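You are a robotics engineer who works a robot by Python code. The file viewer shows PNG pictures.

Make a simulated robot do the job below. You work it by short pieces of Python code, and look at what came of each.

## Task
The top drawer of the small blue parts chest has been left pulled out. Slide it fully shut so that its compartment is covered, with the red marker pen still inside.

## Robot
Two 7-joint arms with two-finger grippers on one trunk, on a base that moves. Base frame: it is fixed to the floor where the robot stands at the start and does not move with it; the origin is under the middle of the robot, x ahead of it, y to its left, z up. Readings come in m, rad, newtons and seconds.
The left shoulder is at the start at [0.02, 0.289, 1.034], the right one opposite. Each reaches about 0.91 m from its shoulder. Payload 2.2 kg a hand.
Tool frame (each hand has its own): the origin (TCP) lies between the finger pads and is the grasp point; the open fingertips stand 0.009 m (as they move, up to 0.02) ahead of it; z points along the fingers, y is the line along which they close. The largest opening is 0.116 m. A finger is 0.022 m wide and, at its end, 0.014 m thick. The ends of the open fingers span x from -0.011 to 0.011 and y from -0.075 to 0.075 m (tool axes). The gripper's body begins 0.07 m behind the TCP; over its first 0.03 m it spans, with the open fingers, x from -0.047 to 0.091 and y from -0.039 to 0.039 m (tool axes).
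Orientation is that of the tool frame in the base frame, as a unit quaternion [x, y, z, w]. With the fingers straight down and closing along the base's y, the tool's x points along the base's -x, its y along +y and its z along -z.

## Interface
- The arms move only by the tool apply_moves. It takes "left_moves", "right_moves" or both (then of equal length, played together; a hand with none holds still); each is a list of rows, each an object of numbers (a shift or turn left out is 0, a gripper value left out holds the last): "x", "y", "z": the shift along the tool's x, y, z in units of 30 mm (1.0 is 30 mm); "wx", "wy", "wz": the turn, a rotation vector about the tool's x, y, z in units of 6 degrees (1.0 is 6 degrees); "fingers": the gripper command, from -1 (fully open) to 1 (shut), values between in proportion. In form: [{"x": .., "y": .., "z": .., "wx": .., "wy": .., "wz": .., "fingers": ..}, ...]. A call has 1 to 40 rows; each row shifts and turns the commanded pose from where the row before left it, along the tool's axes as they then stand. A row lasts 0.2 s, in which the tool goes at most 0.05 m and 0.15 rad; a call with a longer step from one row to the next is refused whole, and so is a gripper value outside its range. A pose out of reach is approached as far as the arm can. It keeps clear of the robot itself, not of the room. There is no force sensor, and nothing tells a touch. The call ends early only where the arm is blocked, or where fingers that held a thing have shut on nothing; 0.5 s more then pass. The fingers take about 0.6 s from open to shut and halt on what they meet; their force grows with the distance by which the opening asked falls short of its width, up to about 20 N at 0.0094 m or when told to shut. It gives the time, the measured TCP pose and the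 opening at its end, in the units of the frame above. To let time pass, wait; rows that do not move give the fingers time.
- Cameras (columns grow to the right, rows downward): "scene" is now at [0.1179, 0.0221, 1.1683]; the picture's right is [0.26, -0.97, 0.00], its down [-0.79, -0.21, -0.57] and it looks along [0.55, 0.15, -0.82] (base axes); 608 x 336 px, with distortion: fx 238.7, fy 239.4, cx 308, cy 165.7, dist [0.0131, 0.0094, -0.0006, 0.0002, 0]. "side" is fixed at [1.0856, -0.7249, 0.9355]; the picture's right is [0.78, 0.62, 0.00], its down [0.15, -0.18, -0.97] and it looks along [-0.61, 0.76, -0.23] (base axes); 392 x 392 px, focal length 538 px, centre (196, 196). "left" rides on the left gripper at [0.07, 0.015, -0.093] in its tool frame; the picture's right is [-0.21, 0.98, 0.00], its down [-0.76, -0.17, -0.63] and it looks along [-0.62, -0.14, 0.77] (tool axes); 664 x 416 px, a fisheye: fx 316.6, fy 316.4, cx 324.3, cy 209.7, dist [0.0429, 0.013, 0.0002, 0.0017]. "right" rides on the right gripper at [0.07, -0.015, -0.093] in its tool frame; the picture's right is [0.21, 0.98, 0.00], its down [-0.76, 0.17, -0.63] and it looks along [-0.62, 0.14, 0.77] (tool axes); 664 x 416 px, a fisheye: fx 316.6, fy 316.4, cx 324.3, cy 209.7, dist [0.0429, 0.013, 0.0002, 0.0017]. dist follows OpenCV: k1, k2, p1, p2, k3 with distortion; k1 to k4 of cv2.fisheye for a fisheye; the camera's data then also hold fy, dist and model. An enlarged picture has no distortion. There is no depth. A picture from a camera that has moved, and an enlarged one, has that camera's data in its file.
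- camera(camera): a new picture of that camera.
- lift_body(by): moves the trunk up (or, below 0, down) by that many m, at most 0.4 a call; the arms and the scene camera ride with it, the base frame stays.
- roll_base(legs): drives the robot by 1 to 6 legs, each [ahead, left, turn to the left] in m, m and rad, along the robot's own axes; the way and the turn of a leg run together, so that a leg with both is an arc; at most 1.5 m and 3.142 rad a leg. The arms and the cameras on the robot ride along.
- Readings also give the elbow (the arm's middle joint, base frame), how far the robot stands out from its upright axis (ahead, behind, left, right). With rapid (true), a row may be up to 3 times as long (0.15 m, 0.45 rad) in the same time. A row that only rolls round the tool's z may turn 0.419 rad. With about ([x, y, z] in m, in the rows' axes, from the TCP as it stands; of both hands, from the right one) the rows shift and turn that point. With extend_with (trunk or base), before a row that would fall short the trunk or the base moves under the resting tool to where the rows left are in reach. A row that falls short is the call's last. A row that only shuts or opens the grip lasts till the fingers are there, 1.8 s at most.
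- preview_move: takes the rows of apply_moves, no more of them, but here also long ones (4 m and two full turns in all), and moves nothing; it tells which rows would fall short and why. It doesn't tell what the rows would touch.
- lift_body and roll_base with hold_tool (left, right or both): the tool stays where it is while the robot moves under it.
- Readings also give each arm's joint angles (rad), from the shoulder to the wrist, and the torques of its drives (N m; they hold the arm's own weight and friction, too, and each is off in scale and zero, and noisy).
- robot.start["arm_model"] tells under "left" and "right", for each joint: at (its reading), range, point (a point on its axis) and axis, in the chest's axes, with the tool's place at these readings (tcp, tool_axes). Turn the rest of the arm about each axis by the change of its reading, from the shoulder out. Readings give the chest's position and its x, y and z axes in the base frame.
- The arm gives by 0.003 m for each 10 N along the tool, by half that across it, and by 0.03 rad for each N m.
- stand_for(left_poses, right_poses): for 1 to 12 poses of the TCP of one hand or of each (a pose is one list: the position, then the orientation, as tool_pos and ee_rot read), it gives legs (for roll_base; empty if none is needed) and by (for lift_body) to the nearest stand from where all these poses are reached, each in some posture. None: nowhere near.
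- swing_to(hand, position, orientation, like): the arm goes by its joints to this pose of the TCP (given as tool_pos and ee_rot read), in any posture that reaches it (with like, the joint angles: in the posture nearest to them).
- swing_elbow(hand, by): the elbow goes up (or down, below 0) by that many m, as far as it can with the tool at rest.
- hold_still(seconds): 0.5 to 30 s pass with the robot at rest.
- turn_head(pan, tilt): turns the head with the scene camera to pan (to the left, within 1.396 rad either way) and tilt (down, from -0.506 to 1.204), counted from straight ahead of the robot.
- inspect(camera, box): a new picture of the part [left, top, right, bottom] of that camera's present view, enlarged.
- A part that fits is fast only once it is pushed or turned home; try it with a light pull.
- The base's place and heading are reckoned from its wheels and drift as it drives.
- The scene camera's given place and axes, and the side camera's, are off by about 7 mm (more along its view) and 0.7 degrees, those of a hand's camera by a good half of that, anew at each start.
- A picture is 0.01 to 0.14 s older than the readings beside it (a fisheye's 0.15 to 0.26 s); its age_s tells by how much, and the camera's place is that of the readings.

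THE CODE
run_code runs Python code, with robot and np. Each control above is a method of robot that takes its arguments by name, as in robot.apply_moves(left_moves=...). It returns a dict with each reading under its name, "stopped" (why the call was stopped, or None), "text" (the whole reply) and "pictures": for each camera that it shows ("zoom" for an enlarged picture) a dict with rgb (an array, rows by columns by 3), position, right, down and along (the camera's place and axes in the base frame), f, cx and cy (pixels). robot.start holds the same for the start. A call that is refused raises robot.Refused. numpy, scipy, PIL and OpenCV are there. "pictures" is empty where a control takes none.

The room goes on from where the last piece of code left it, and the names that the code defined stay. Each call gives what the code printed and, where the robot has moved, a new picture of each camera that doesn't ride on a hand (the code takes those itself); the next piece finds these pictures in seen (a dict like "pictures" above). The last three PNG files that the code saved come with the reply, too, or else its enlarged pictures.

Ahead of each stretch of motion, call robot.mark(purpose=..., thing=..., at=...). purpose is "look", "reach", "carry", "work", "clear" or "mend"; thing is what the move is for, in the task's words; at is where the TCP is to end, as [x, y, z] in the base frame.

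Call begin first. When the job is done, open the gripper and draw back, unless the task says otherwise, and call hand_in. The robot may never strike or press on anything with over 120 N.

Request:
begin()

```text
The code runs in /workdir/runs/start0.
t: 0.0
left_tool_pos: [0.5428, 0.4104, 0.8036]
left_ee_rot: [-0.001, 1.0, -0.001, -0.001]
left_gripper_width: 0.114
left_joint angles: [2.314, 0.192, -0.131, 1.6, -0.049, -0.695, -0.19]
left_joint torques: [22.94, -4.19, 2.23, -4.67, 0.18, 0.45, 0.23]
left_elbow: [0.3005, 0.3622, 1.2542]
right_tool_pos: [0.4658, -0.0852, 0.7204]
right_ee_rot: [0.0, 1.0, 0.0, -0.001]
right_gripper_width: 0.1145
right_joint angles: [2.196, -0.215, 0.374, 1.754, -0.41, -0.468, 0.759]
right_joint torques: [23.62, 5.57, 2.92, -1.97, 0.07, 0.03, -0.15]
right_elbow: [0.3239, -0.2001, 1.2157]
trunk travel left (down, up): [-0.178, 0.312]
robot x, y, heading: [0.0019, -0.0021, 0.002]
stands out: [0.596, 0.308, 0.486, 0.355]
chest position: [0.0057, 0.0019, 1.033]
chest axes: [[1.0, 0.0, -0.0046], [0.0, 1.0, -0.0019], [0.0046, 0.0019, 1.0]]
head pan, tilt: [0.262, 0.96]
at 0 s; pictures: scene, side
```

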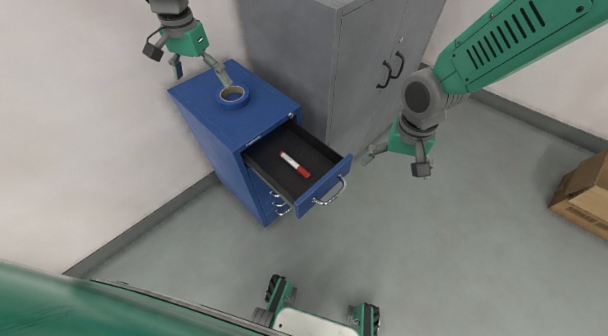

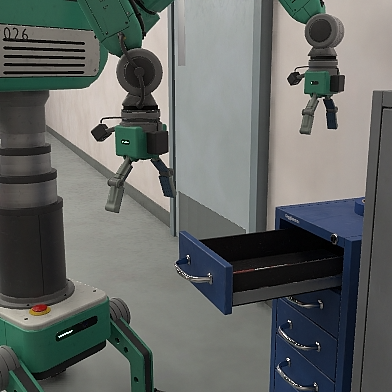

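```python
from PIL import Image
import cv2
S=robot.start
print(S.keys())
for k,p in S['pictures'].items():
    print(k,{a:b for a,b in p.items() if a!='rgb'})
z1=robot.inspect(camera='scene',box=[150,40,380,240])['pictures']['zoom']
z2=robot.inspect(camera='side',box=[160,180,392,392])['pictures']['zoom']
for z in (z1,z2): print(z['rgb'].shape,{a:b for a,b in z.items() if a!='rgb'})
Image.fromarray(z1['rgb']).save('z1.png');Image.fromarray(z2['rgb']).save('z2.png')
print(S['arm_model'])
```

```text
dict_keys(['stopped', 'text', 't', 'left_tool_pos', 'left_ee_rot', 'left_gripper_width', 'left_joint angles', 'left_joint torques', 'left_elbow', 'right_tool_pos', 'right_ee_rot', 'right_gripper_width', 'right_joint angles', 'right_joint torques', 'right_elbow', 'trunk travel left (down, up)', 'robot x, y, heading', 'stands out', 'chest position', 'chest axes', 'head pan, tilt', 'pictures', 'arm_model'])
scene {'position': array([0.1179, 0.0221, 1.1683]), 'right': array([ 2.585e-01, -9.660e-01,  7.000e-04]), 'down': array([-0.7938, -0.2128, -0.5697]), 'along': array([ 0.5505,  0.1468, -0.8218]), 'f': 238.7, 'cx': 308.0, 'cy': 165.7, 'fy': 239.4, 'dist': array([ 0.0131,  0.0094, -0.0006,  0.0002,  0.    ]), 'model': 'radial', 'age_s': 0.051}
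right {'position': array([ 0.3958, -0.1009,  0.8147]), 'right': array([-2.137e-01,  9.769e-01, -7.000e-04]), 'down': array([0.7576, 0.1662, 0.6312]), 'along': array([ 0.6167,  0.1343, -0.7756]), 'f': 316.6, 'cx': 324.3, 'cy': 209.7, 'fy': 316.4, 'dist': array([0.0429, 0.013 , 0.0002, 0.0017]), 'model': 'fisheye', 'age_s': 0.193}
left {'position': array([0.4736, 0.4253, 0.8983]), 'right': array([ 0.2142,  0.9768, -0.0025]), 'down': array([ 0.757 , -0.1644,  0.6325]), 'along': array([ 0.6174, -0.1374, -0.7746]), 'f': 316.6, 'cx': 324.3, 'cy': 209.7, 'fy': 316.4, 'dist': array([0.0429, 0.013 , 0.0002, 0.0017]), 'model': 'fisheye', 'age_s': 0.16}
side {'position': array([ 1.0856, -0.7249,  0.9355]), 'right': array([0.781 , 0.6246, 0.    ]), 'down': array([ 0.1458, -0.1823, -0.9724]), 'along': array([-0.6073,  0.7594, -0.2335]), 'f': 538.5, 'cx': 196.0, 'cy': 196.0, 'age_s': 0.063}
(333, 608, 3) {'position': array([0.1179, 0.0221, 1.1683]), 'right': array([ 2.585e-01, -9.660e-01,  7.000e-04]), 'down': array([-0.7938, -0.2128, -0.5697]), 'along': array([ 0.5505,  0.1468, -0.8218]), 'f': 399.8, 'cx': 375.0, 'cy': 208.7, 'age_s': 0.051}
(392, 392, 3) {'position': array([ 1.0856, -0.7249,  0.9355]), 'right': array([0.781 , 0.6246, 0.    ]), 'down': array([ 0.1458, -0.1823, -0.9724]), 'along': array([-0.6073,  0.7594, -0.2335]), 'f': 909.9, 'cx': 60.8, 'cy': 60.8, 'age_s': 0.063}
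{'left': {'at': [2.31413, 0.19129, -0.13073, 1.60117, -0.04939, -0.69394, -0.19111], 'range': [[-1.15192, 2.96706], [-0.40143, 2.56563], [-2.56563, 2.56563], [0.03491, 2.51327], [-2.86234, 2.86234], [-2.00713, 2.00713], [-3.00197, 3.00197]], 'point': [[0.0152, 0.2137, 0.0015], [0.0152, 0.2866, 0.0017], [0.0938, 0.3072, 0.0746], [0.2977, 0.3594, 0.2216], [0.389, 0.3787, 0.1597], [0.5339, 0.4069, -0.0147], [0.5343, 0.4071, -0.0697]], 'axis': [[0.0, -1.0, -0.0019], [-0.6802, -0.0014, 0.733], [-0.7197, -0.1888, -0.6681], [-0.2268, 0.9735, -0.0308], [-0.6341, -0.1236, 0.7633], [0.19, -0.9818, -0.0011], [-0.008, -0.0027, 1.0]], 'slides': [False, False, False, False, False, False, False], 'tcp': [0.5356, 0.4075, -0.2223], 'tool_axes': [[-1.0, -0.0001, -0.008], [-0.0001, 1.0, 0.0027], [0.008, 0.0027, -1.0]]}, 'right': {'at': [2.1958, -0.21433, 0.3728, 1.75318, -0.41033, -0.46792, 0.75957], 'range': [[-1.15192, 2.96706], [-0.40143, 2.56563], [-2.56563, 2.56563], [0.03491, 2.51327], [-2.86234, 2.86234], [-2.00713, 2.00713], [-3.00197, 3.00197]], 'point': [[0.0152, -0.2176, 0.0007], [0.0152, -0.2906, 0.0006], [0.1015, -0.2674, 0.0634], [0.3179, -0.2023, 0.1852], [0.3809, -0.1602, 0.1028], [0.4573, -0.0886, -0.1003], [0.4577, -0.0885, -0.1553]], 'axis': [[0.0, -1.0, -0.0019], [0.5888, 0.0015, -0.8083], [0.7898, 0.2116, 0.5758], [-0.3746, 0.9097, 0.1794], [0.3344, 0.313, -0.8889], [0.6885, -0.7253, 0.0036], [0.0082, 0.0029, -1.0]], 'slides': [False, False, False, False, False, False, False], 'tcp': [0.459, -0.088, -0.3079], 'tool_axes': [[-1.0, 0.0001, -0.0082], [0.0001, 1.0, 0.0029], [0.0082, 0.0029, -1.0]]}}
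at 0 s; pictures: z1.png, z2.png
```

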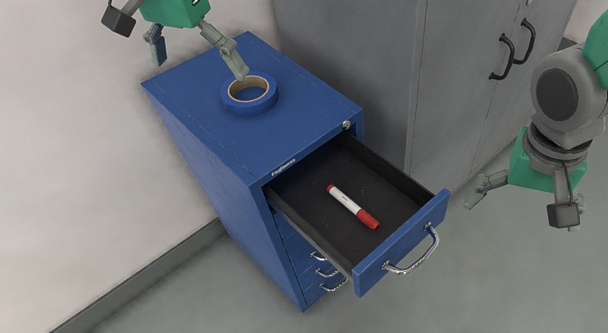

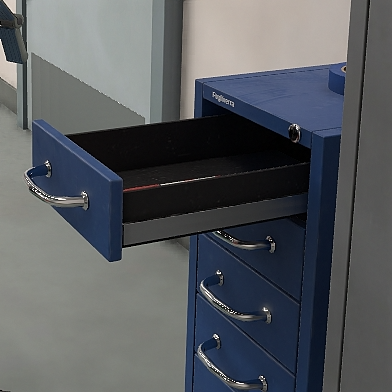

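```python
za=robot.inspect(camera='scene',box=[270,140,380,225])['pictures']['zoom']
zb=robot.inspect(camera='side',box=[165,215,275,325])['pictures']['zoom']
cr=robot.camera(camera='right')['pictures']['right']
def sv(p,n,s=2): 
    im=Image.fromarray(p['rgb']); im.resize((im.width*s,im.height*s),Image.BICUBIC).save(n)
sv(za,'za.png');sv(zb,'zb.png');sv(cr,'cr.png')
for z in (za,zb): print(z['rgb'].shape,{a:b for a,b in z.items() if a!='rgb'})
```

```text
(333, 608, 3) {'position': array([0.1179, 0.0221, 1.1683]), 'right': array([ 2.585e-01, -9.660e-01,  7.000e-04]), 'down': array([-0.7938, -0.2128, -0.5697]), 'along': array([ 0.5505,  0.1468, -0.8218]), 'f': 938.2, 'cx': 237.3, 'cy': 100.5, 'age_s': 0.051}
(392, 392, 3) {'position': array([ 1.0856, -0.7249,  0.9355]), 'right': array([0.781 , 0.6246, 0.    ]), 'down': array([ 0.1458, -0.1823, -0.9724]), 'along': array([-0.6073,  0.7594, -0.2335]), 'f': 1919.0, 'cx': 110.5, 'cy': -67.7, 'age_s': 0.063}
at 0 s; pictures: za.png, zb.png, cr.png
```

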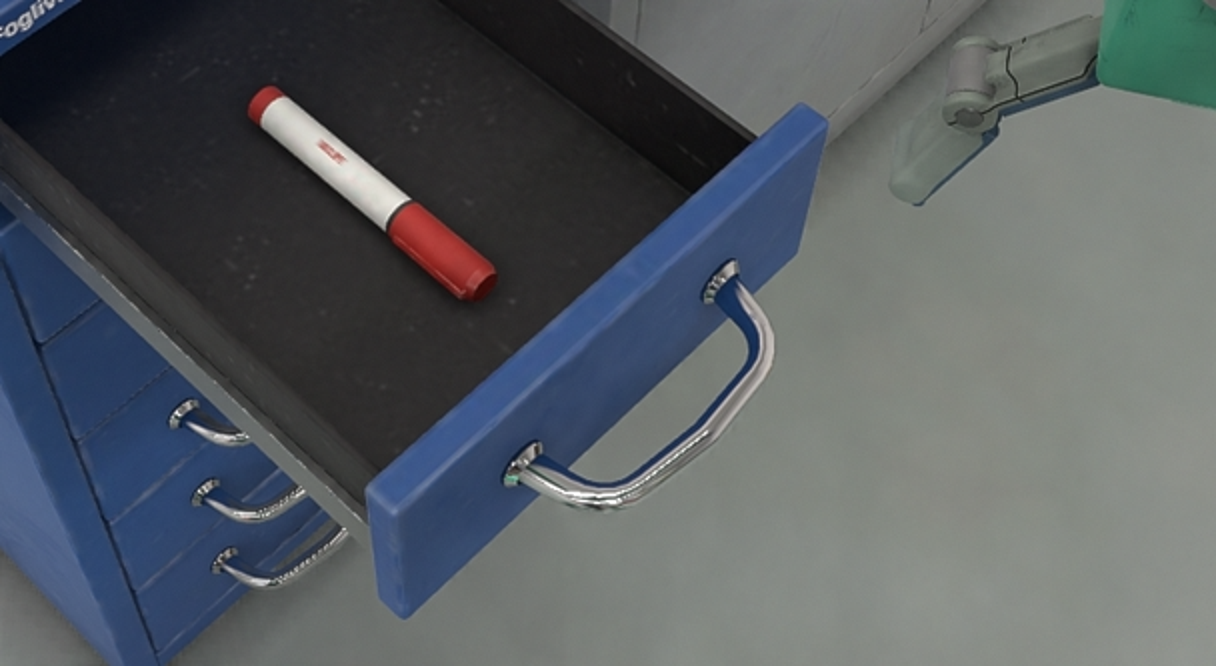

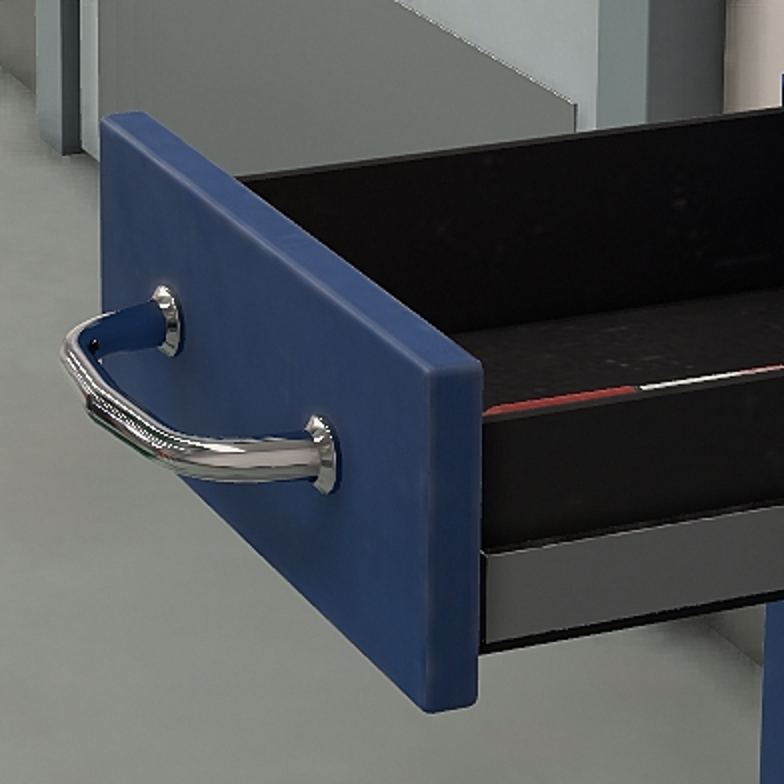

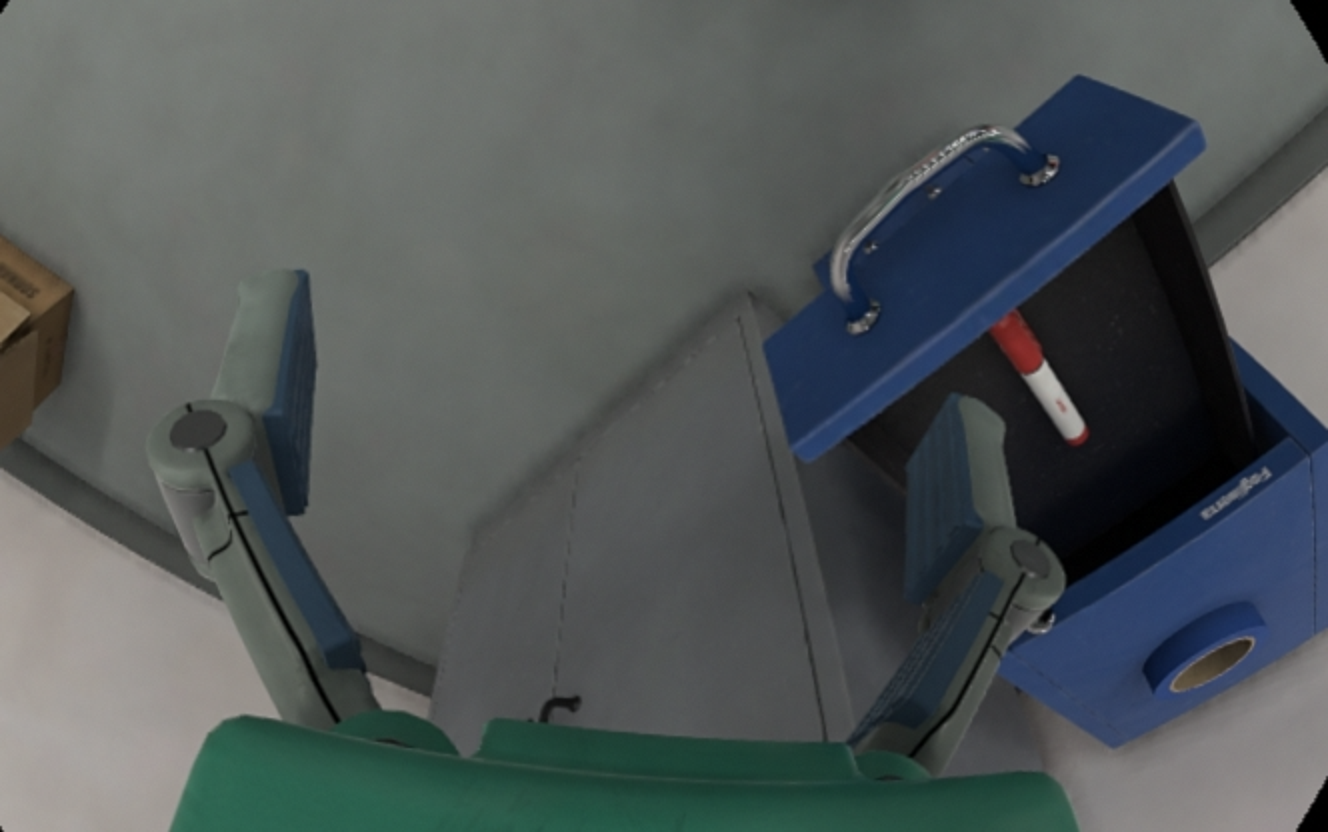

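```python
def ray(p,uv):
    u,v=uv; f=p['f']; fy=p.get('fy',f)
    K=np.array([[f,0,p['cx']],[0,fy,p['cy']],[0,0,1.]])
    pt=np.array([[[u,v]]],float)
    if p.get('model')=='fisheye': x,y=cv2.fisheye.undistortPoints(pt,K,np.array(p['dist'],float))[0,0]
    elif p.get('model')=='radial': x,y=cv2.undistortPoints(pt,K,np.array(p['dist'],float))[0,0]
    else: x,y=(u-p['cx'])/f,(v-p['cy'])/fy
    d=x*p['right']+y*p['down']+p['along']; return np.array(p['position']),d/np.linalg.norm(d)
def tri(obs):
    A=np.zeros((3,3));b=np.zeros(3);rs=[ray(p,uv) for p,uv in obs]
    for o,d in rs:
        M=np.eye(3)-np.outer(d,d);A+=M;b+=M@o
    X=np.linalg.solve(A,b)
    return X,[round(float(np.linalg.norm(np.cross(X-o,d))),4) for o,d in rs]
def proj(p,X):
    d=np.array(X)-p['position']; c=np.array([d@p['right'],d@p['down'],d@p['along']])
    f=p['f']; fy=p.get('fy',f);K=np.array([[f,0,p['cx']],[0,fy,p['cy']],[0,0,1.]])
    if p.get('model')=='fisheye': return cv2.fisheye.projectPoints(c.reshape(1,1,3),np.zeros(3),np.zeros(3),K,np.array(p['dist'],float))[0].ravel()
    if p.get('model')=='radial': return cv2.projectPoints(c.reshape(1,1,3),np.zeros(3),np.zeros(3),K,np.array(p['dist'],float))[0].ravel()
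    return (K@c/c[2])[:2]
h=lambda u,v:(u/2,v/2)
P={}
for n,o in dict(
 A=[(za,h(400,512)),(zb,h(102,120)),(cr,h(1198,122))],
 B=[(za,h(828,122)),(zb,h(430,372)),(cr,h(793,447))],
 Ab=[(za,h(405,618)),(cr,h(1078,75))],
 Bb=[(za,h(797,255)),(zb,h(427,713)),(cr,h(764,345))],
 Ai=[(za,h(366,488)),(zb,h(143,111))],
 Bi=[(za,h(802,101)),(zb,h(482,362))],
 H1=[(za,h(522,464)),(zb,h(168,321)),(cr,h(1040,170))],
 H2=[(za,h(721,282)),(zb,h(322,454)),(cr,h(863,317))],
 Hm=[(za,h(705,440)),(zb,h(98,400)),(cr,h(900,185))],
 C1=[(z1,(249,186)),(z2,(196,80)),(cr,h(1310,455))],
 C2=[(z1,(363,109)),(z2,(325,136))],
 lock=[(z1,(346,125)),(z2,(294,132)),(cr,h(1040,622))],
 ).items():
    P[n],e=tri(o);print(n,P[n].round(4),e)
```

```text
A [0.3713 0.1156 0.5956] [0.0018, 0.0045, 0.0037]
B [0.5709 0.0041 0.5952] [0.0013, 0.0028, 0.0027]
Ab [0.3714 0.1163 0.5093] [0.0003, 0.0003]
Bb [0.5716 0.0034 0.504 ] [0.0014, 0.0023, 0.0035]
Ai [0.3772 0.1274 0.5943] [0.0028, 0.0028]
Bi [0.5787 0.0138 0.5952] [0.0012, 0.0012]
H1 [0.4215 0.0854 0.5511] [0.0014, 0.0038, 0.0031]
H2 [0.518  0.0305 0.5515] [0.001, 0.0028, 0.0028]
Hm [0.4492 0.0221 0.5517] [0.0008, 0.0033, 0.0026]
C1 [0.4805 0.3395 0.6189] [0.007, 0.0065, 0.0104]
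C2 [0.715  0.2065 0.6199] [0.0003, 0.0003]
lock [0.6698 0.2289 0.6126] [0.0001, 0.0032, 0.0031]
at 0 s; pictures: none, as the robot has not moved
```

```python
from scipy.spatial.transform import Rotation as R, Slerp
tv=(P['B']-P['A'])+(P['Bb']-P['Ab'])+(P['C2']-P['C1']); tv[2]=0; tv/=np.linalg.norm(tv)
nv=np.array([-tv[1],tv[0],0]); up=np.array([0,0,1.])
print(tv,nv)
for k,v in P.items(): print(k, round(v@nv,4), round(v@tv,4), round(v[2],4))
def ori(tilt,yaw=0):
    a=np.radians(tilt); n=R.from_euler('z',yaw,degrees=True).apply(nv)
    z=n*np.sin(a)-up*np.cos(a); x=-n*np.cos(a)-up*np.sin(a); y=np.cross(z,x)
    return R.from_matrix(np.c_[x,y,z])
def W(n,t,z): return nv*n+tv*t+up*z
def rows_for(p0,r0,poses,fingers=None):
    rows=[];p=np.array(p0,float);r=r0
    for i,(q,s) in enumerate(poses):
        d=r.inv().apply(q-p)/0.03; w=(r.inv()*s).as_rotvec()/np.radians(6)
        row=dict(x=d[0],y=d[1],z=d[2],wx=w[0],wy=w[1],wz=w[2])
        if fingers is not None: row['fingers']=fingers[i]
        rows.append({k:float(v) for k,v in row.items()}); p=q;r=s
    return rows
tm=(P['H1']+P['H2'])@tv/2; nh=P['Hm']@nv
p0=np.array(S['right_tool_pos']); r0=R.from_quat(S['right_ee_rot'])
for tilt in (25,35,45):
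    o=ori(tilt); a=W(nh-0.045,tm,0.548); b=W(nh-0.017+0.255,tm,0.548)
    print(tilt, robot.stand_for(right_poses=[list(a)+list(o.as_quat()),list(b)+list(o.as_quat())])['text'])
    print(robot.preview_move(right_moves=rows_for(p0,r0,[(a,o),(b,o)]))['text'])
zc=robot.inspect(camera='side',box=[265,280,365,380])['pictures']['zoom']
zd=robot.inspect(camera='scene',box=[235,165,325,230])['pictures']['zoom']
cl=robot.camera(camera='left')['pictures']['left']
sv(zc,'zc.png');sv(zd,'zd.png');sv(cl,'cl.png')
```

```text
[ 0.87120215 -0.49092445  0.        ] [0.49092445 0.87120215 0.        ]
A 0.283 0.2667 0.5956
B 0.2838 0.4954 0.5952
Ab 0.2837 0.2665 0.5093
Bb 0.2836 0.4963 0.504
Ai 0.2962 0.266 0.5943
Bi 0.2962 0.4974 0.5952
H1 0.2813 0.3253 0.5511
H2 0.2809 0.4363 0.5515
Hm 0.2398 0.3805 0.5517
C1 0.5316 0.2519 0.6189
C2 0.531 0.5216 0.6199
lock 0.5282 0.4712 0.6126
25 legs: [[0.15, 0.15, 0.0]]
by: 0.0
right hand would fall short: row 2 (row 2: the arm is stretched; short by 0.048 m and 0.0 rad; no clear posture reaches the last pose from here; it does with the base 0.071 m ahead and 0.071 to the left; with extend_with the robot looks for a place from which the rows are in reach)
35 legs: [[0.15, 0.15, 0.0]]
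by: 0.0
right hand would fall short: row 2 (row 2: the arm would meet the robot's body; short by 0.025 m and 0.0 rad; the last pose is in reach with the trunk moved by -0.1 m; with extend_with the robot looks for a place from which the rows are in reach)
45 legs: [[0.075, 0.075, 0.0]]
by: -0.1
right hand would fall short: row 2 (row 2: the arm would meet the robot's body; short by 0.01 m and 0.0 rad; the last pose is in reach with the trunk moved by -0.15 m; with extend_with the robot looks for a place from which the rows are in reach)
at 0 s; pictures: scene, side, zc.png, zd.png, cl.png
```

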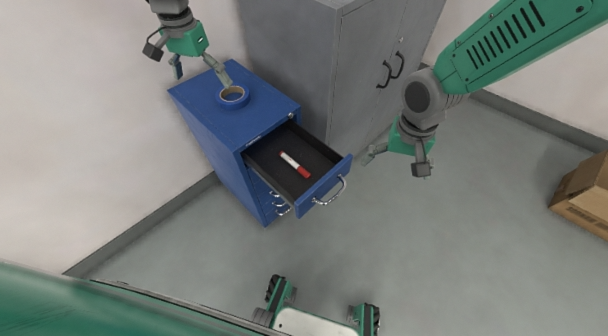

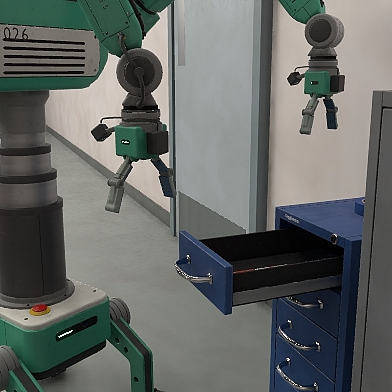

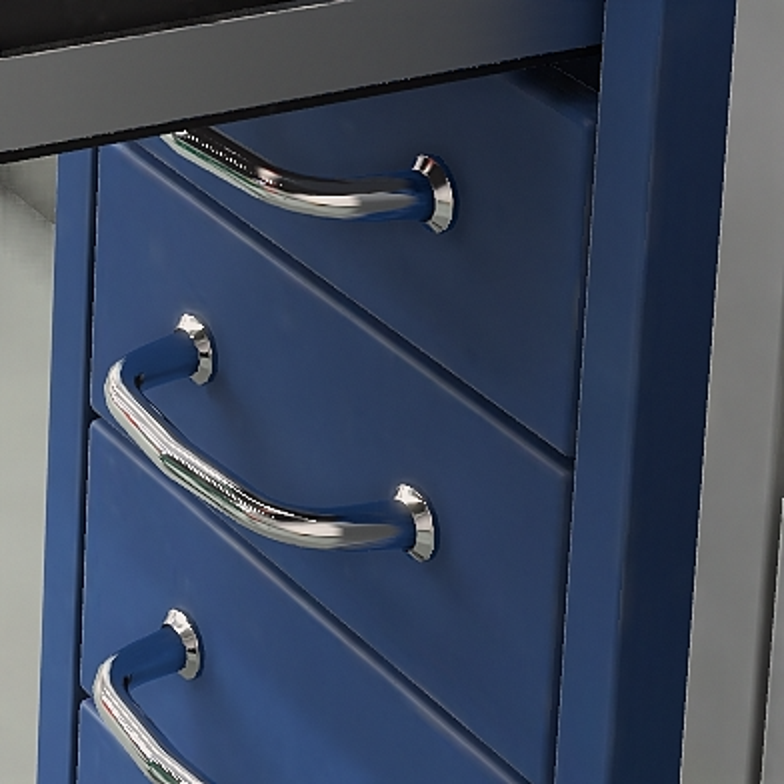

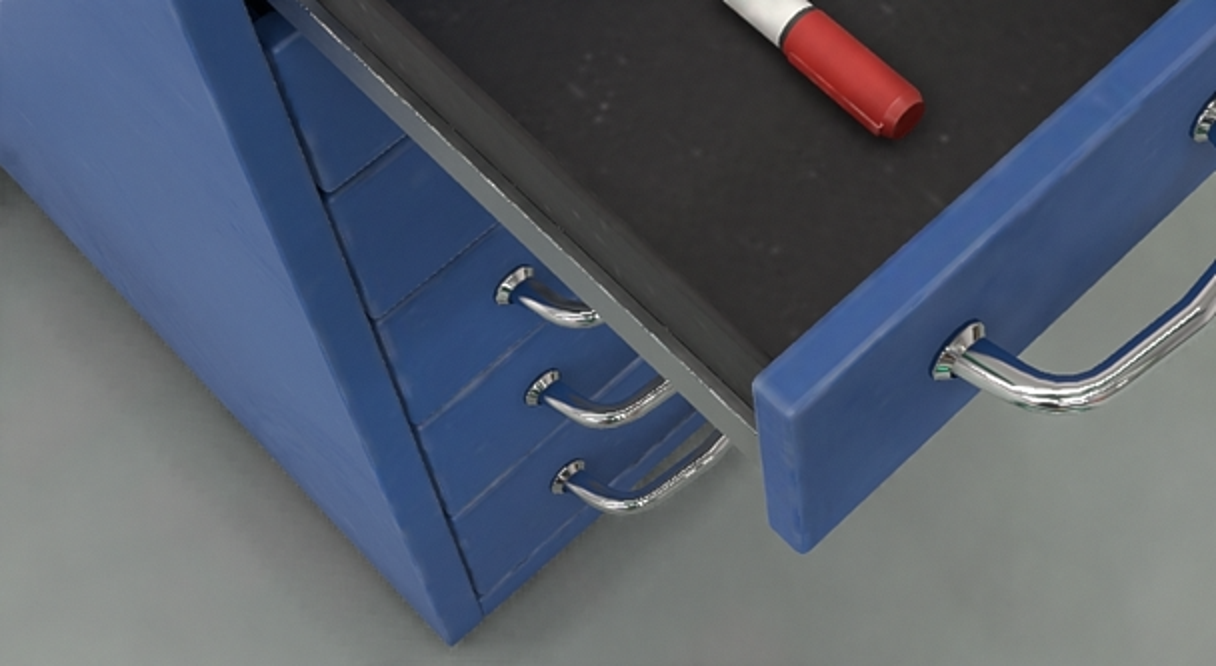

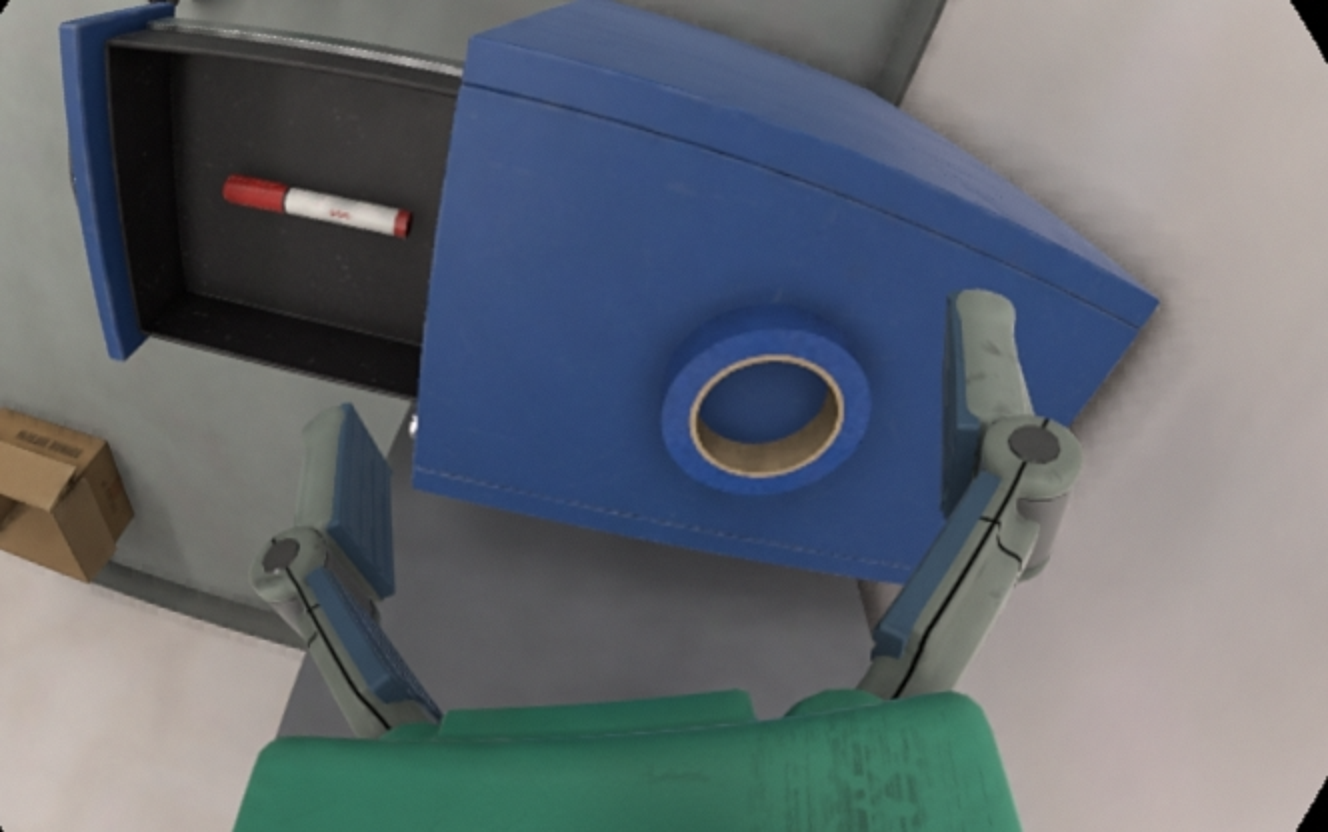

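```python
sc=S['pictures']['scene']
def onz(p,uv,z):
    o,d=ray(p,uv); return o+d*(z-o[2])/d[2]
print('wheels',onz(sc,(277,275),0.06),onz(sc,(370,304),0.06),'chest foot',onz(sc,(265,227),0))
print('tape',tri([(z1,(249,88)),(cl,h(767,416))]))
print('C1',tri([(z1,(249,186)),(cl,h(470,40))]),'C2',tri([(z1,(363,109)),(z2,(325,136)),(cl,h(413,487))]))
print('grey cab top corner',tri([(sc,(338,10)),(S['pictures']['side'],(383,92))]))
def test(tilt,yaw,dz,bx,by,th):
    Rb=R.from_euler('z',th); o=Rb.inv()*ori(tilt,yaw)
    f=lambda n: Rb.inv().apply(W(n,tm,0.548)-np.array([bx,by,dz]))
    ns=[nh-0.045]+list(np.arange(0.25,0.60,0.01))
    t=robot.preview_move(right_moves=rows_for(p0,r0,[(f(n),o) for n in ns]))['text']
    import re
    m=re.search(r'rows? (\d+)',t)
    print((tilt,yaw,dz,bx,by,th), round(ns[int(m.group(1))-1],3) if m and 'short' in t else None, t[t.find('('):][:70])
for c in [(30,0,-.15,0,0,0),(35,0,-.12,0,0,0),(35,0,-.15,0,0,0),(45,0,-.15,0,0,0),(60,0,-.15,0,0,0),(30,0,0,.1,0,.2),(30,0,0,.12,0,.25),(30,0,0,.08,.08,0),(30,0,-.1,0,0,.15),(30,0,-.1,0,0.07,0),(30,0,-.1,0.03,0.03,.1),(30,0,0,0.0,0.15,0)]: test(*c)
```

```text
wheels [0.27728189 0.20149841 0.06      ] [ 0.27343534 -0.19471684  0.06      ] chest foot [0.48114449 0.34350531 0.        ]
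tape (array([0.69234355, 0.44096792, 0.63973836]), [0.0013, 0.0013])
C1 (array([0.47927279, 0.3462552 , 0.61487764]), [0.0012, 0.0012]) C2 (array([0.71699392, 0.20926568, 0.61870916]), [0.002, 0.003, 0.004])
grey cab top corner (array([0.78006117, 0.12134492, 0.89548255]), [0.0019, 0.0019])
(30, 0, -0.15, 0, 0, 0) 0.5 (row 27: joint 2 at its end (1 is at the shoulder); short by 0.01 m an
(35, 0, -0.12, 0, 0, 0) 0.5 (row 27: the arm would meet the robot's body; short by 0.004 m and 0.0
(35, 0, -0.15, 0, 0, 0) 0.51 (row 28: the arm would meet the robot's body; short by 0.005 m and 0.0
(45, 0, -0.15, 0, 0, 0) 0.53 (row 30: the arm would meet the robot's body; short by 0.004 m and 0.0
(60, 0, -0.15, 0, 0, 0) 0.55 (row 32: the arm would meet the robot's body; short by 0.004 m and 0.0
(30, 0, 0, 0.1, 0, 0.2) 0.57 (row 34: the arm would meet the robot's body; short by 0.011 m and 0.0
(30, 0, 0, 0.12, 0, 0.25) 0.195 (row 1: joint 5 at its end (1 is at the shoulder); short by 0.019 m an
(30, 0, 0, 0.08, 0.08, 0) 0.56 (row 33: the arm would meet the robot's body; short by 0.01 m and 0.0 
(30, 0, -0.1, 0, 0, 0.15) 0.54 (row 31: the arm would meet the robot's body; short by 0.012 m and 0.0
(30, 0, -0.1, 0, 0.07, 0) 0.53 (row 30: the arm would meet the robot's body; short by 0.004 m and 0.0
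(30, 0, -0.1, 0.03, 0.03, 0.1) 0.56 (row 33: the arm would meet the robot's body; short by 0.006 m and 0.0
(30, 0, 0, 0.0, 0.15, 0) 0.56 (row 33: the arm is stretched; short by 0.01 m and 0.0 rad; the last p
at 0 s; pictures: scene, side
```

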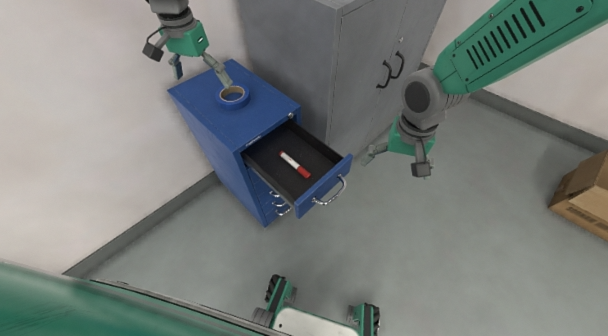

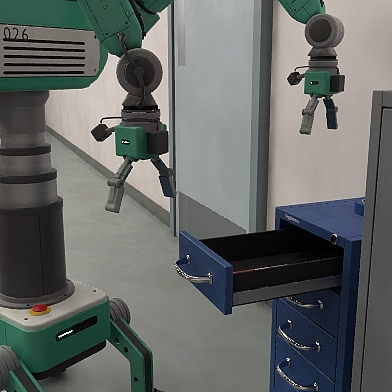

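```python
o=ori(36); zp=0.541
pre=W(0.200,tm,zp)
robot.mark(purpose='reach',thing='top drawer of the blue parts chest',at=[float(v) for v in pre])
r=robot.lift_body(by=-0.13,hold_tool='left'); print(r['text'])
p1=np.array(r['right_tool_pos']); r1=R.from_quat(r['right_ee_rot'])
N=11
w=np.array([.45,.85]+[1]*(N-4)+[.85,.45]); s=np.cumsum(w)/w.sum(); s[-1]=1
sl=Slerp([0,1],R.concatenate([r1,o]))
reach=[(p1+(pre-p1)*k,sl(k)) for k in s]
fing=[min(1,-1+2*(i+1)/5) for i in range(N)]
push=[(W(n,tm,zp),o) for n in np.arange(0.22,0.5,0.015)]
print(robot.preview_move(right_moves=rows_for(p1,r1,reach+push))['text'])
print(max(np.linalg.norm([x['wx'],x['wy'],x['wz']]) for x in rows_for(p1,r1,reach))*np.radians(6))
```

```text
t: 2.6
left_tool_pos: [0.5421, 0.4101, 0.8046]
left_ee_rot: [-0.001, 1.0, -0.001, -0.001]
left_gripper_width: 0.114
left_joint angles: [2.531, 0.161, -0.155, 1.55, -0.049, -0.962, -0.192]
left_joint torques: [20.14, -4.71, 2.54, -5.15, 0.13, 0.54, 0.12]
left_elbow: [0.2494, 0.3497, 1.1822]
right_tool_pos: [0.4667, -0.0841, 0.5912]
right_ee_rot: [0.0, 1.0, 0.0, -0.001]
right_gripper_width: 0.1145
right_joint angles: [2.192, -0.215, 0.374, 1.747, -0.412, -0.471, 0.761]
right_joint torques: [23.13, 5.11, 2.82, -1.91, 0.14, 0.21, -0.11]
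right_elbow: [0.3226, -0.1979, 1.0867]
trunk travel left (down, up): [-0.048, 0.442]
robot x, y, heading: [0.0019, -0.0021, 0.002]
stands out: [0.594, 0.308, 0.486, 0.355]
chest position: [0.0043, 0.0021, 0.9046]
chest axes: [[1.0, 0.0, -0.0043], [0.0, 1.0, -0.0018], [0.0043, 0.0018, 1.0]]
head pan, tilt: [0.262, 0.96]
every row is in reach
0.12663590528145474
at 3 s; pictures: scene, side
```

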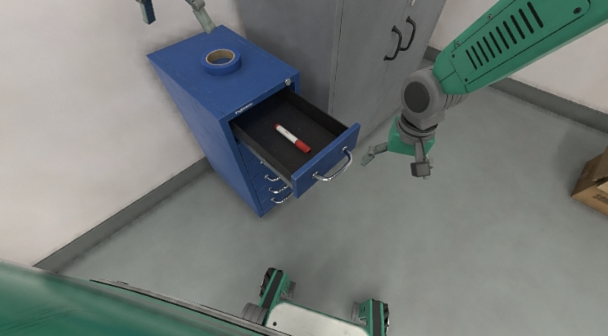

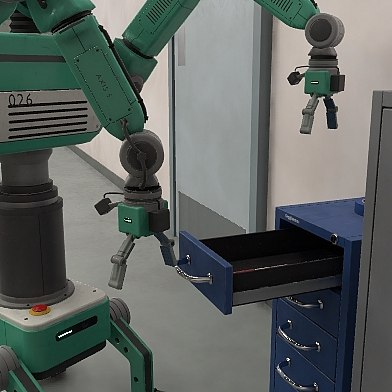

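```python
r=robot.apply_moves(right_moves=rows_for(p1,r1,reach,fing)); print(r['text'])
cur=pre.copy()
za2=robot.inspect(camera='scene',box=[280,115,390,215])['pictures']['zoom']
zb2=robot.inspect(camera='side',box=[135,215,245,325])['pictures']['zoom']
cr2=robot.camera(camera='right')['pictures']['right']
sv(za2,'za.png');sv(zb2,'zb.png');sv(cr2,'cr.png')
```

```text
t: 6.6
left_tool_pos: [0.542, 0.4103, 0.804]
left_ee_rot: [-0.001, 1.0, -0.001, -0.001]
left_gripper_width: 0.114
left_joint angles: [2.532, 0.161, -0.155, 1.548, -0.049, -0.967, -0.192]
left_joint torques: [20.91, -4.71, 2.98, -5.61, 0.12, 0.34, 0.11]
left_elbow: [0.2519, 0.3496, 1.1788]
right_tool_pos: [0.4282, -0.0134, 0.5414]
right_ee_rot: [-0.479, 0.822, 0.153, 0.268]
right_gripper_width: 0.0
right_joint angles: [2.037, -0.185, 0.361, 2.012, -0.417, 0.473, -0.368]
right_joint torques: [22.6, 3.95, 4.08, 0.07, 0.03, 0.96, -0.12]
right_elbow: [0.352, -0.212, 1.0364]
right joints allow a turn about the tool's z of: [6.283, -0.524]
trunk travel left (down, up): [-0.048, 0.442]
robot x, y, heading: [0.0019, -0.0021, 0.002]
stands out: [0.594, 0.308, 0.486, 0.354]
chest position: [0.0037, 0.001, 0.9024]
chest axes: [[1.0, 0.0, -0.0042], [0.0, 1.0, -0.0018], [0.0042, 0.0018, 1.0]]
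head pan, tilt: [0.262, 0.96]
at 7 s; pictures: scene, side, za.png, zb.png, cr.png
```

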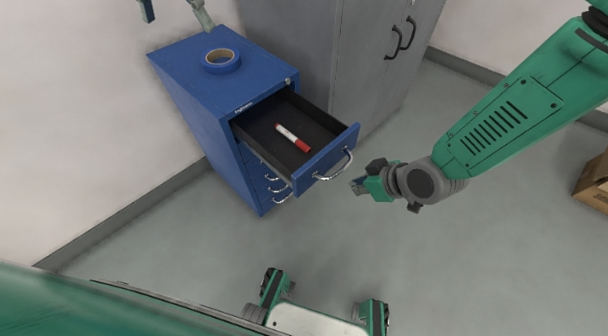

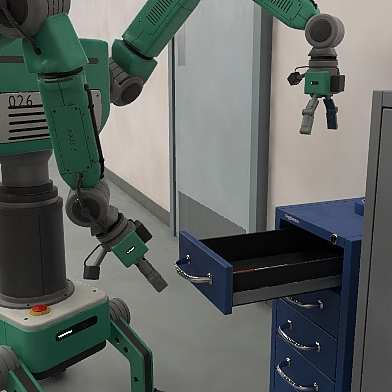

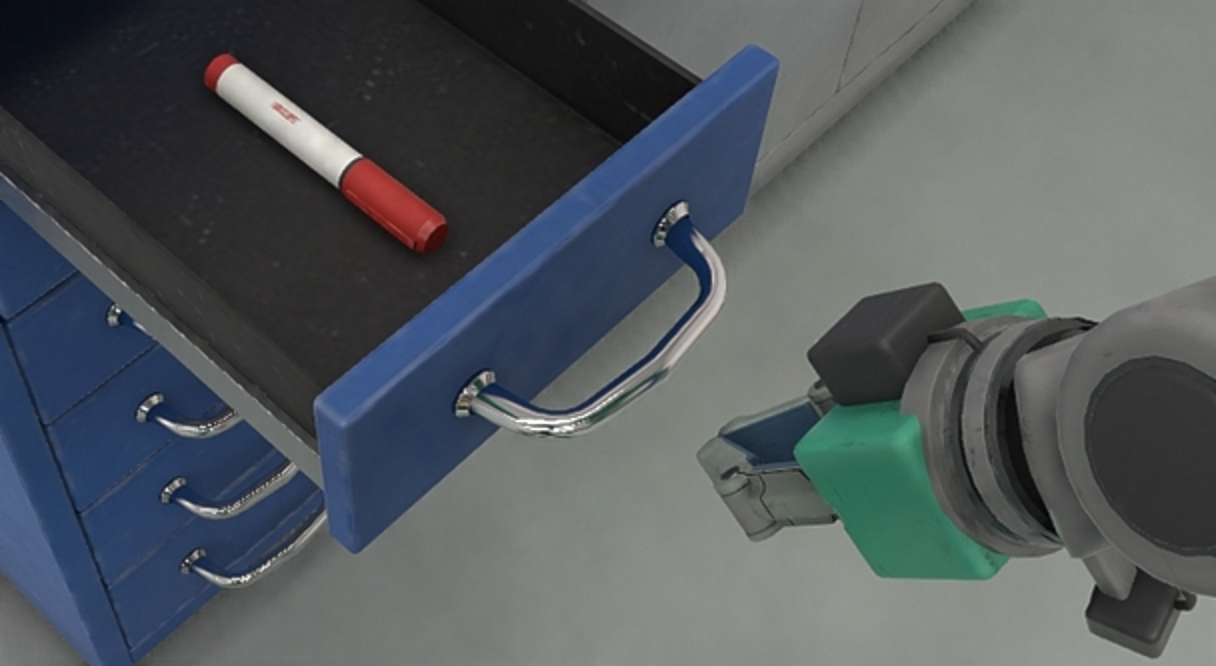

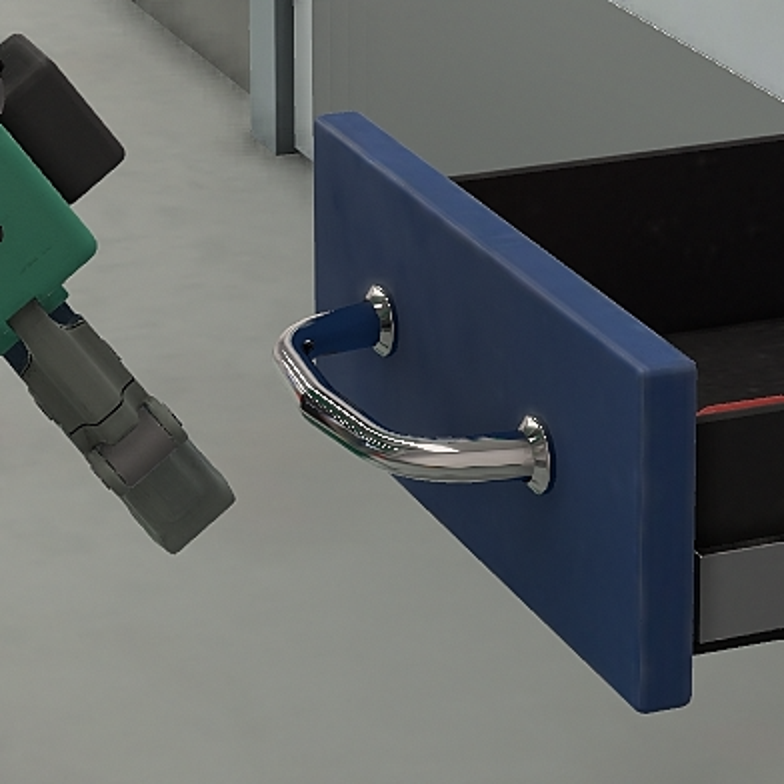

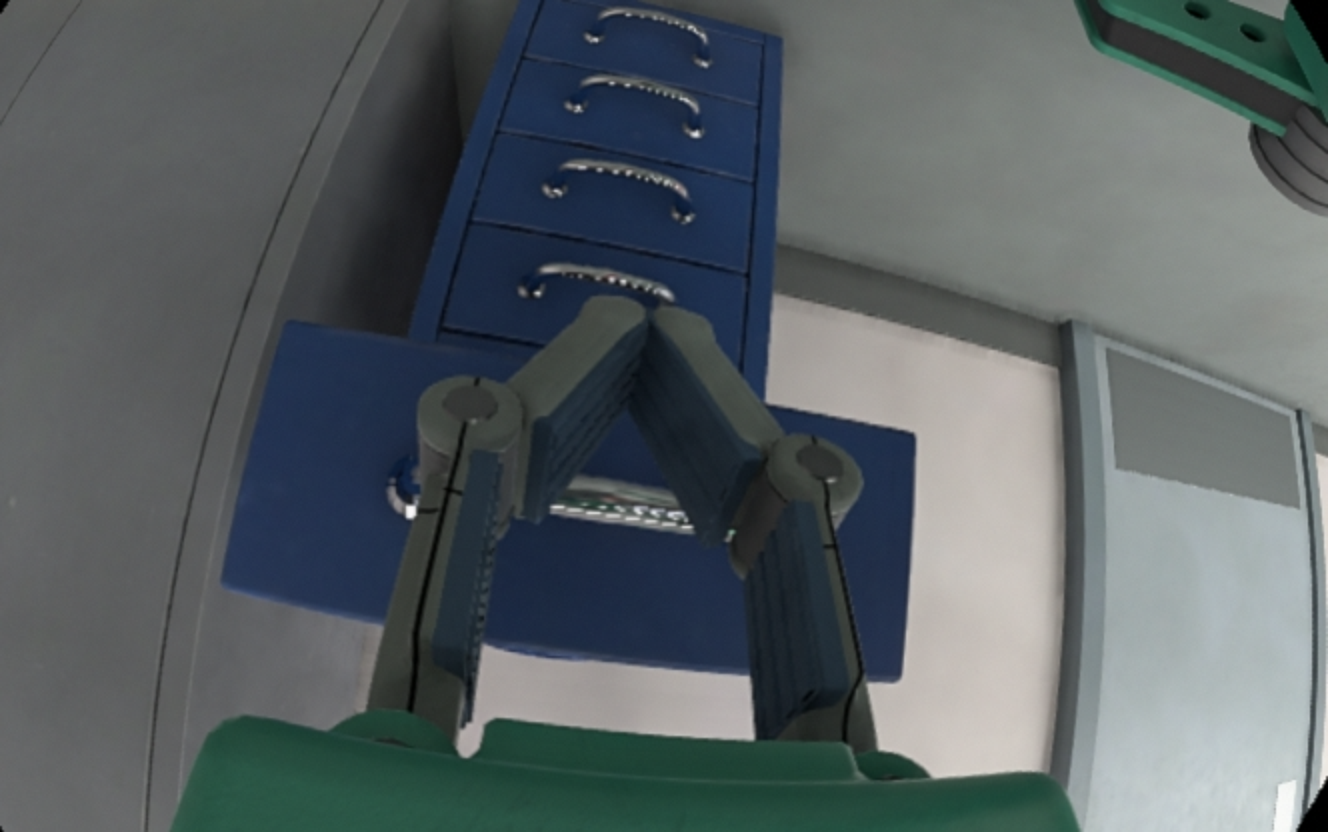

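```python
def ntz(X): return np.round([X@nv,X@tv,X[2]],4)
for n,ob in dict(tip=[(za2,h(698,453)),(zb2,h(234,495))],
 box=[(za2,h(808,355)),(zb2,h(125,155))],
 knuckleR=[(za2,h(735,418)),(zb2,h(175,415))],
 H1=[(za2,h(475,393)),(zb2,h(382,321))],H2=[(za2,h(672,224)),(zb2,h(536,454))],
 Hm=[(za2,h(655,370)),(zb2,h(312,400))],
 A=[(za2,h(346,424)),(zb2,h(316,120)),(cr2,h(902,681))],
 B=[(za2,h(779,62)),(zb2,h(644,372)),(cr2,h(222,585))],
 ).items():
    X,e=tri(ob);print(n,ntz(X),e)
print(ntz(np.array(r['right_tool_pos'])), proj(zb2,r['right_tool_pos'])*2, proj(za2,r['right_tool_pos'])*2,proj(cr2,P['Hm'])*2)
AM=S['arm_model']['right']
def jac(rd):
    q=np.array(rd['right_joint angles'])-AM['at']; pts=np.array(AM['point']+[AM['tcp']],float); ax=np.array(AM['axis'],float)
    for i in range(7):
        Ri=R.from_rotvec(ax[i]*q[i]); pts[i+1:]=pts[i]+Ri.apply(pts[i+1:]-pts[i])
        if i<6: ax[i+1:]=Ri.apply(ax[i+1:])
    return np.array([np.cross(ax[i],pts[7]-pts[i]) for i in range(7)])
print((jac(r)@nv).round(3))
```

```text
tip [0.2155 0.3778 0.5256] [0.0006, 0.0006]
box [0.1869 0.3744 0.6245] [0.0, 0.0]
knuckleR [0.2027 0.3808 0.5538] [0.0053, 0.0053]
H1 [0.2804 0.3264 0.5501] [0.0026, 0.0026]
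H2 [0.2801 0.437  0.5507] [0.0017, 0.0017]
Hm [0.2398 0.3792 0.551 ] [0.0027, 0.0027]
A [0.2823 0.268  0.5968] [0.0029, 0.0049, 0.0037]
B [0.2823 0.496  0.5968] [0.0017, 0.0033, 0.0031]
[0.1985 0.3796 0.5414] [177.98508774 451.20597704] [745.19511777 457.16327606] [620.87512502 481.43554605]
[ 0.175 -0.056  0.339 -0.363 -0.027  0.156  0.   ]
at 7 s; pictures: none, as the robot has not moved
```

```python
zp=0.548
robot.mark(purpose='work',thing='top drawer of the blue parts chest',at=[float(v) for v in W(0.478,tm,zp)])
steps=[.009,.009,.007,.006,.006,.008,.011]+[.014]*13+[.011,.008,.005]
ns=0.2+np.cumsum(steps); print(ns[-1],len(ns))
poses=[(W(n,tm,min(zp,0.541+0.003*(i+1))),o) for i,n in enumerate(ns)]
r_free=r
r=robot.apply_moves(right_moves=rows_for(cur,o,poses)); print(r['text']); cur=poses[-1][0]
print(ntz(np.array(r['right_tool_pos'])),(jac(r)@nv).round(3))
def look():
    a=robot.inspect(camera='scene',box=[215,70,325,160])['pictures']['zoom']
    b=robot.inspect(camera='side',box=[255,200,365,310])['pictures']['zoom']
    c=robot.inspect(camera='left',box=[110,0,330,260])['pictures']['zoom']
    sv(a,'za.png');sv(b,'zb.png');sv(c,'cl.png'); return a,b,c
za3,zb3,cl3=look()
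```

```text
0.46200000000000013 23
t: 13.3
left_tool_pos: [0.5422, 0.4103, 0.8037]
left_ee_rot: [-0.001, 1.0, -0.001, -0.001]
left_gripper_width: 0.114
left_joint angles: [2.534, 0.159, -0.155, 1.55, -0.049, -0.965, -0.192]
left_joint torques: [20.61, -3.69, 2.43, -5.84, 0.15, 0.41, 0.15]
left_elbow: [0.2494, 0.3499, 1.1779]
right_tool_pos: [0.5571, 0.2142, 0.5475]
right_ee_rot: [-0.48, 0.821, 0.154, 0.266]
right_gripper_width: 0.0
right_joint angles: [1.475, -0.244, 1.091, 1.009, 1.52, 0.525, -2.806]
right_joint torques: [29.62, -2.63, 11.38, -0.66, -0.27, -2.23, -0.1]
right_elbow: [0.3658, -0.1763, 0.8574]
right joints allow a turn about the tool's z of: [5.934, -0.175]
trunk travel left (down, up): [-0.048, 0.442]
robot x, y, heading: [0.0019, -0.0021, 0.002]
stands out: [0.594, 0.307, 0.486, 0.356]
chest position: [0.004, 0.0021, 0.9029]
chest axes: [[1.0, 0.0, -0.005], [0.0, 1.0, -0.0026], [0.005, 0.0026, 1.0]]
head pan, tilt: [0.262, 0.96]
[0.4601 0.3802 0.5475] [ 0.171 -0.247  0.233 -0.095 -0.028 -0.158  0.   ]
at 13 s; pictures: scene, side, za.png, zb.png, cl.png
```

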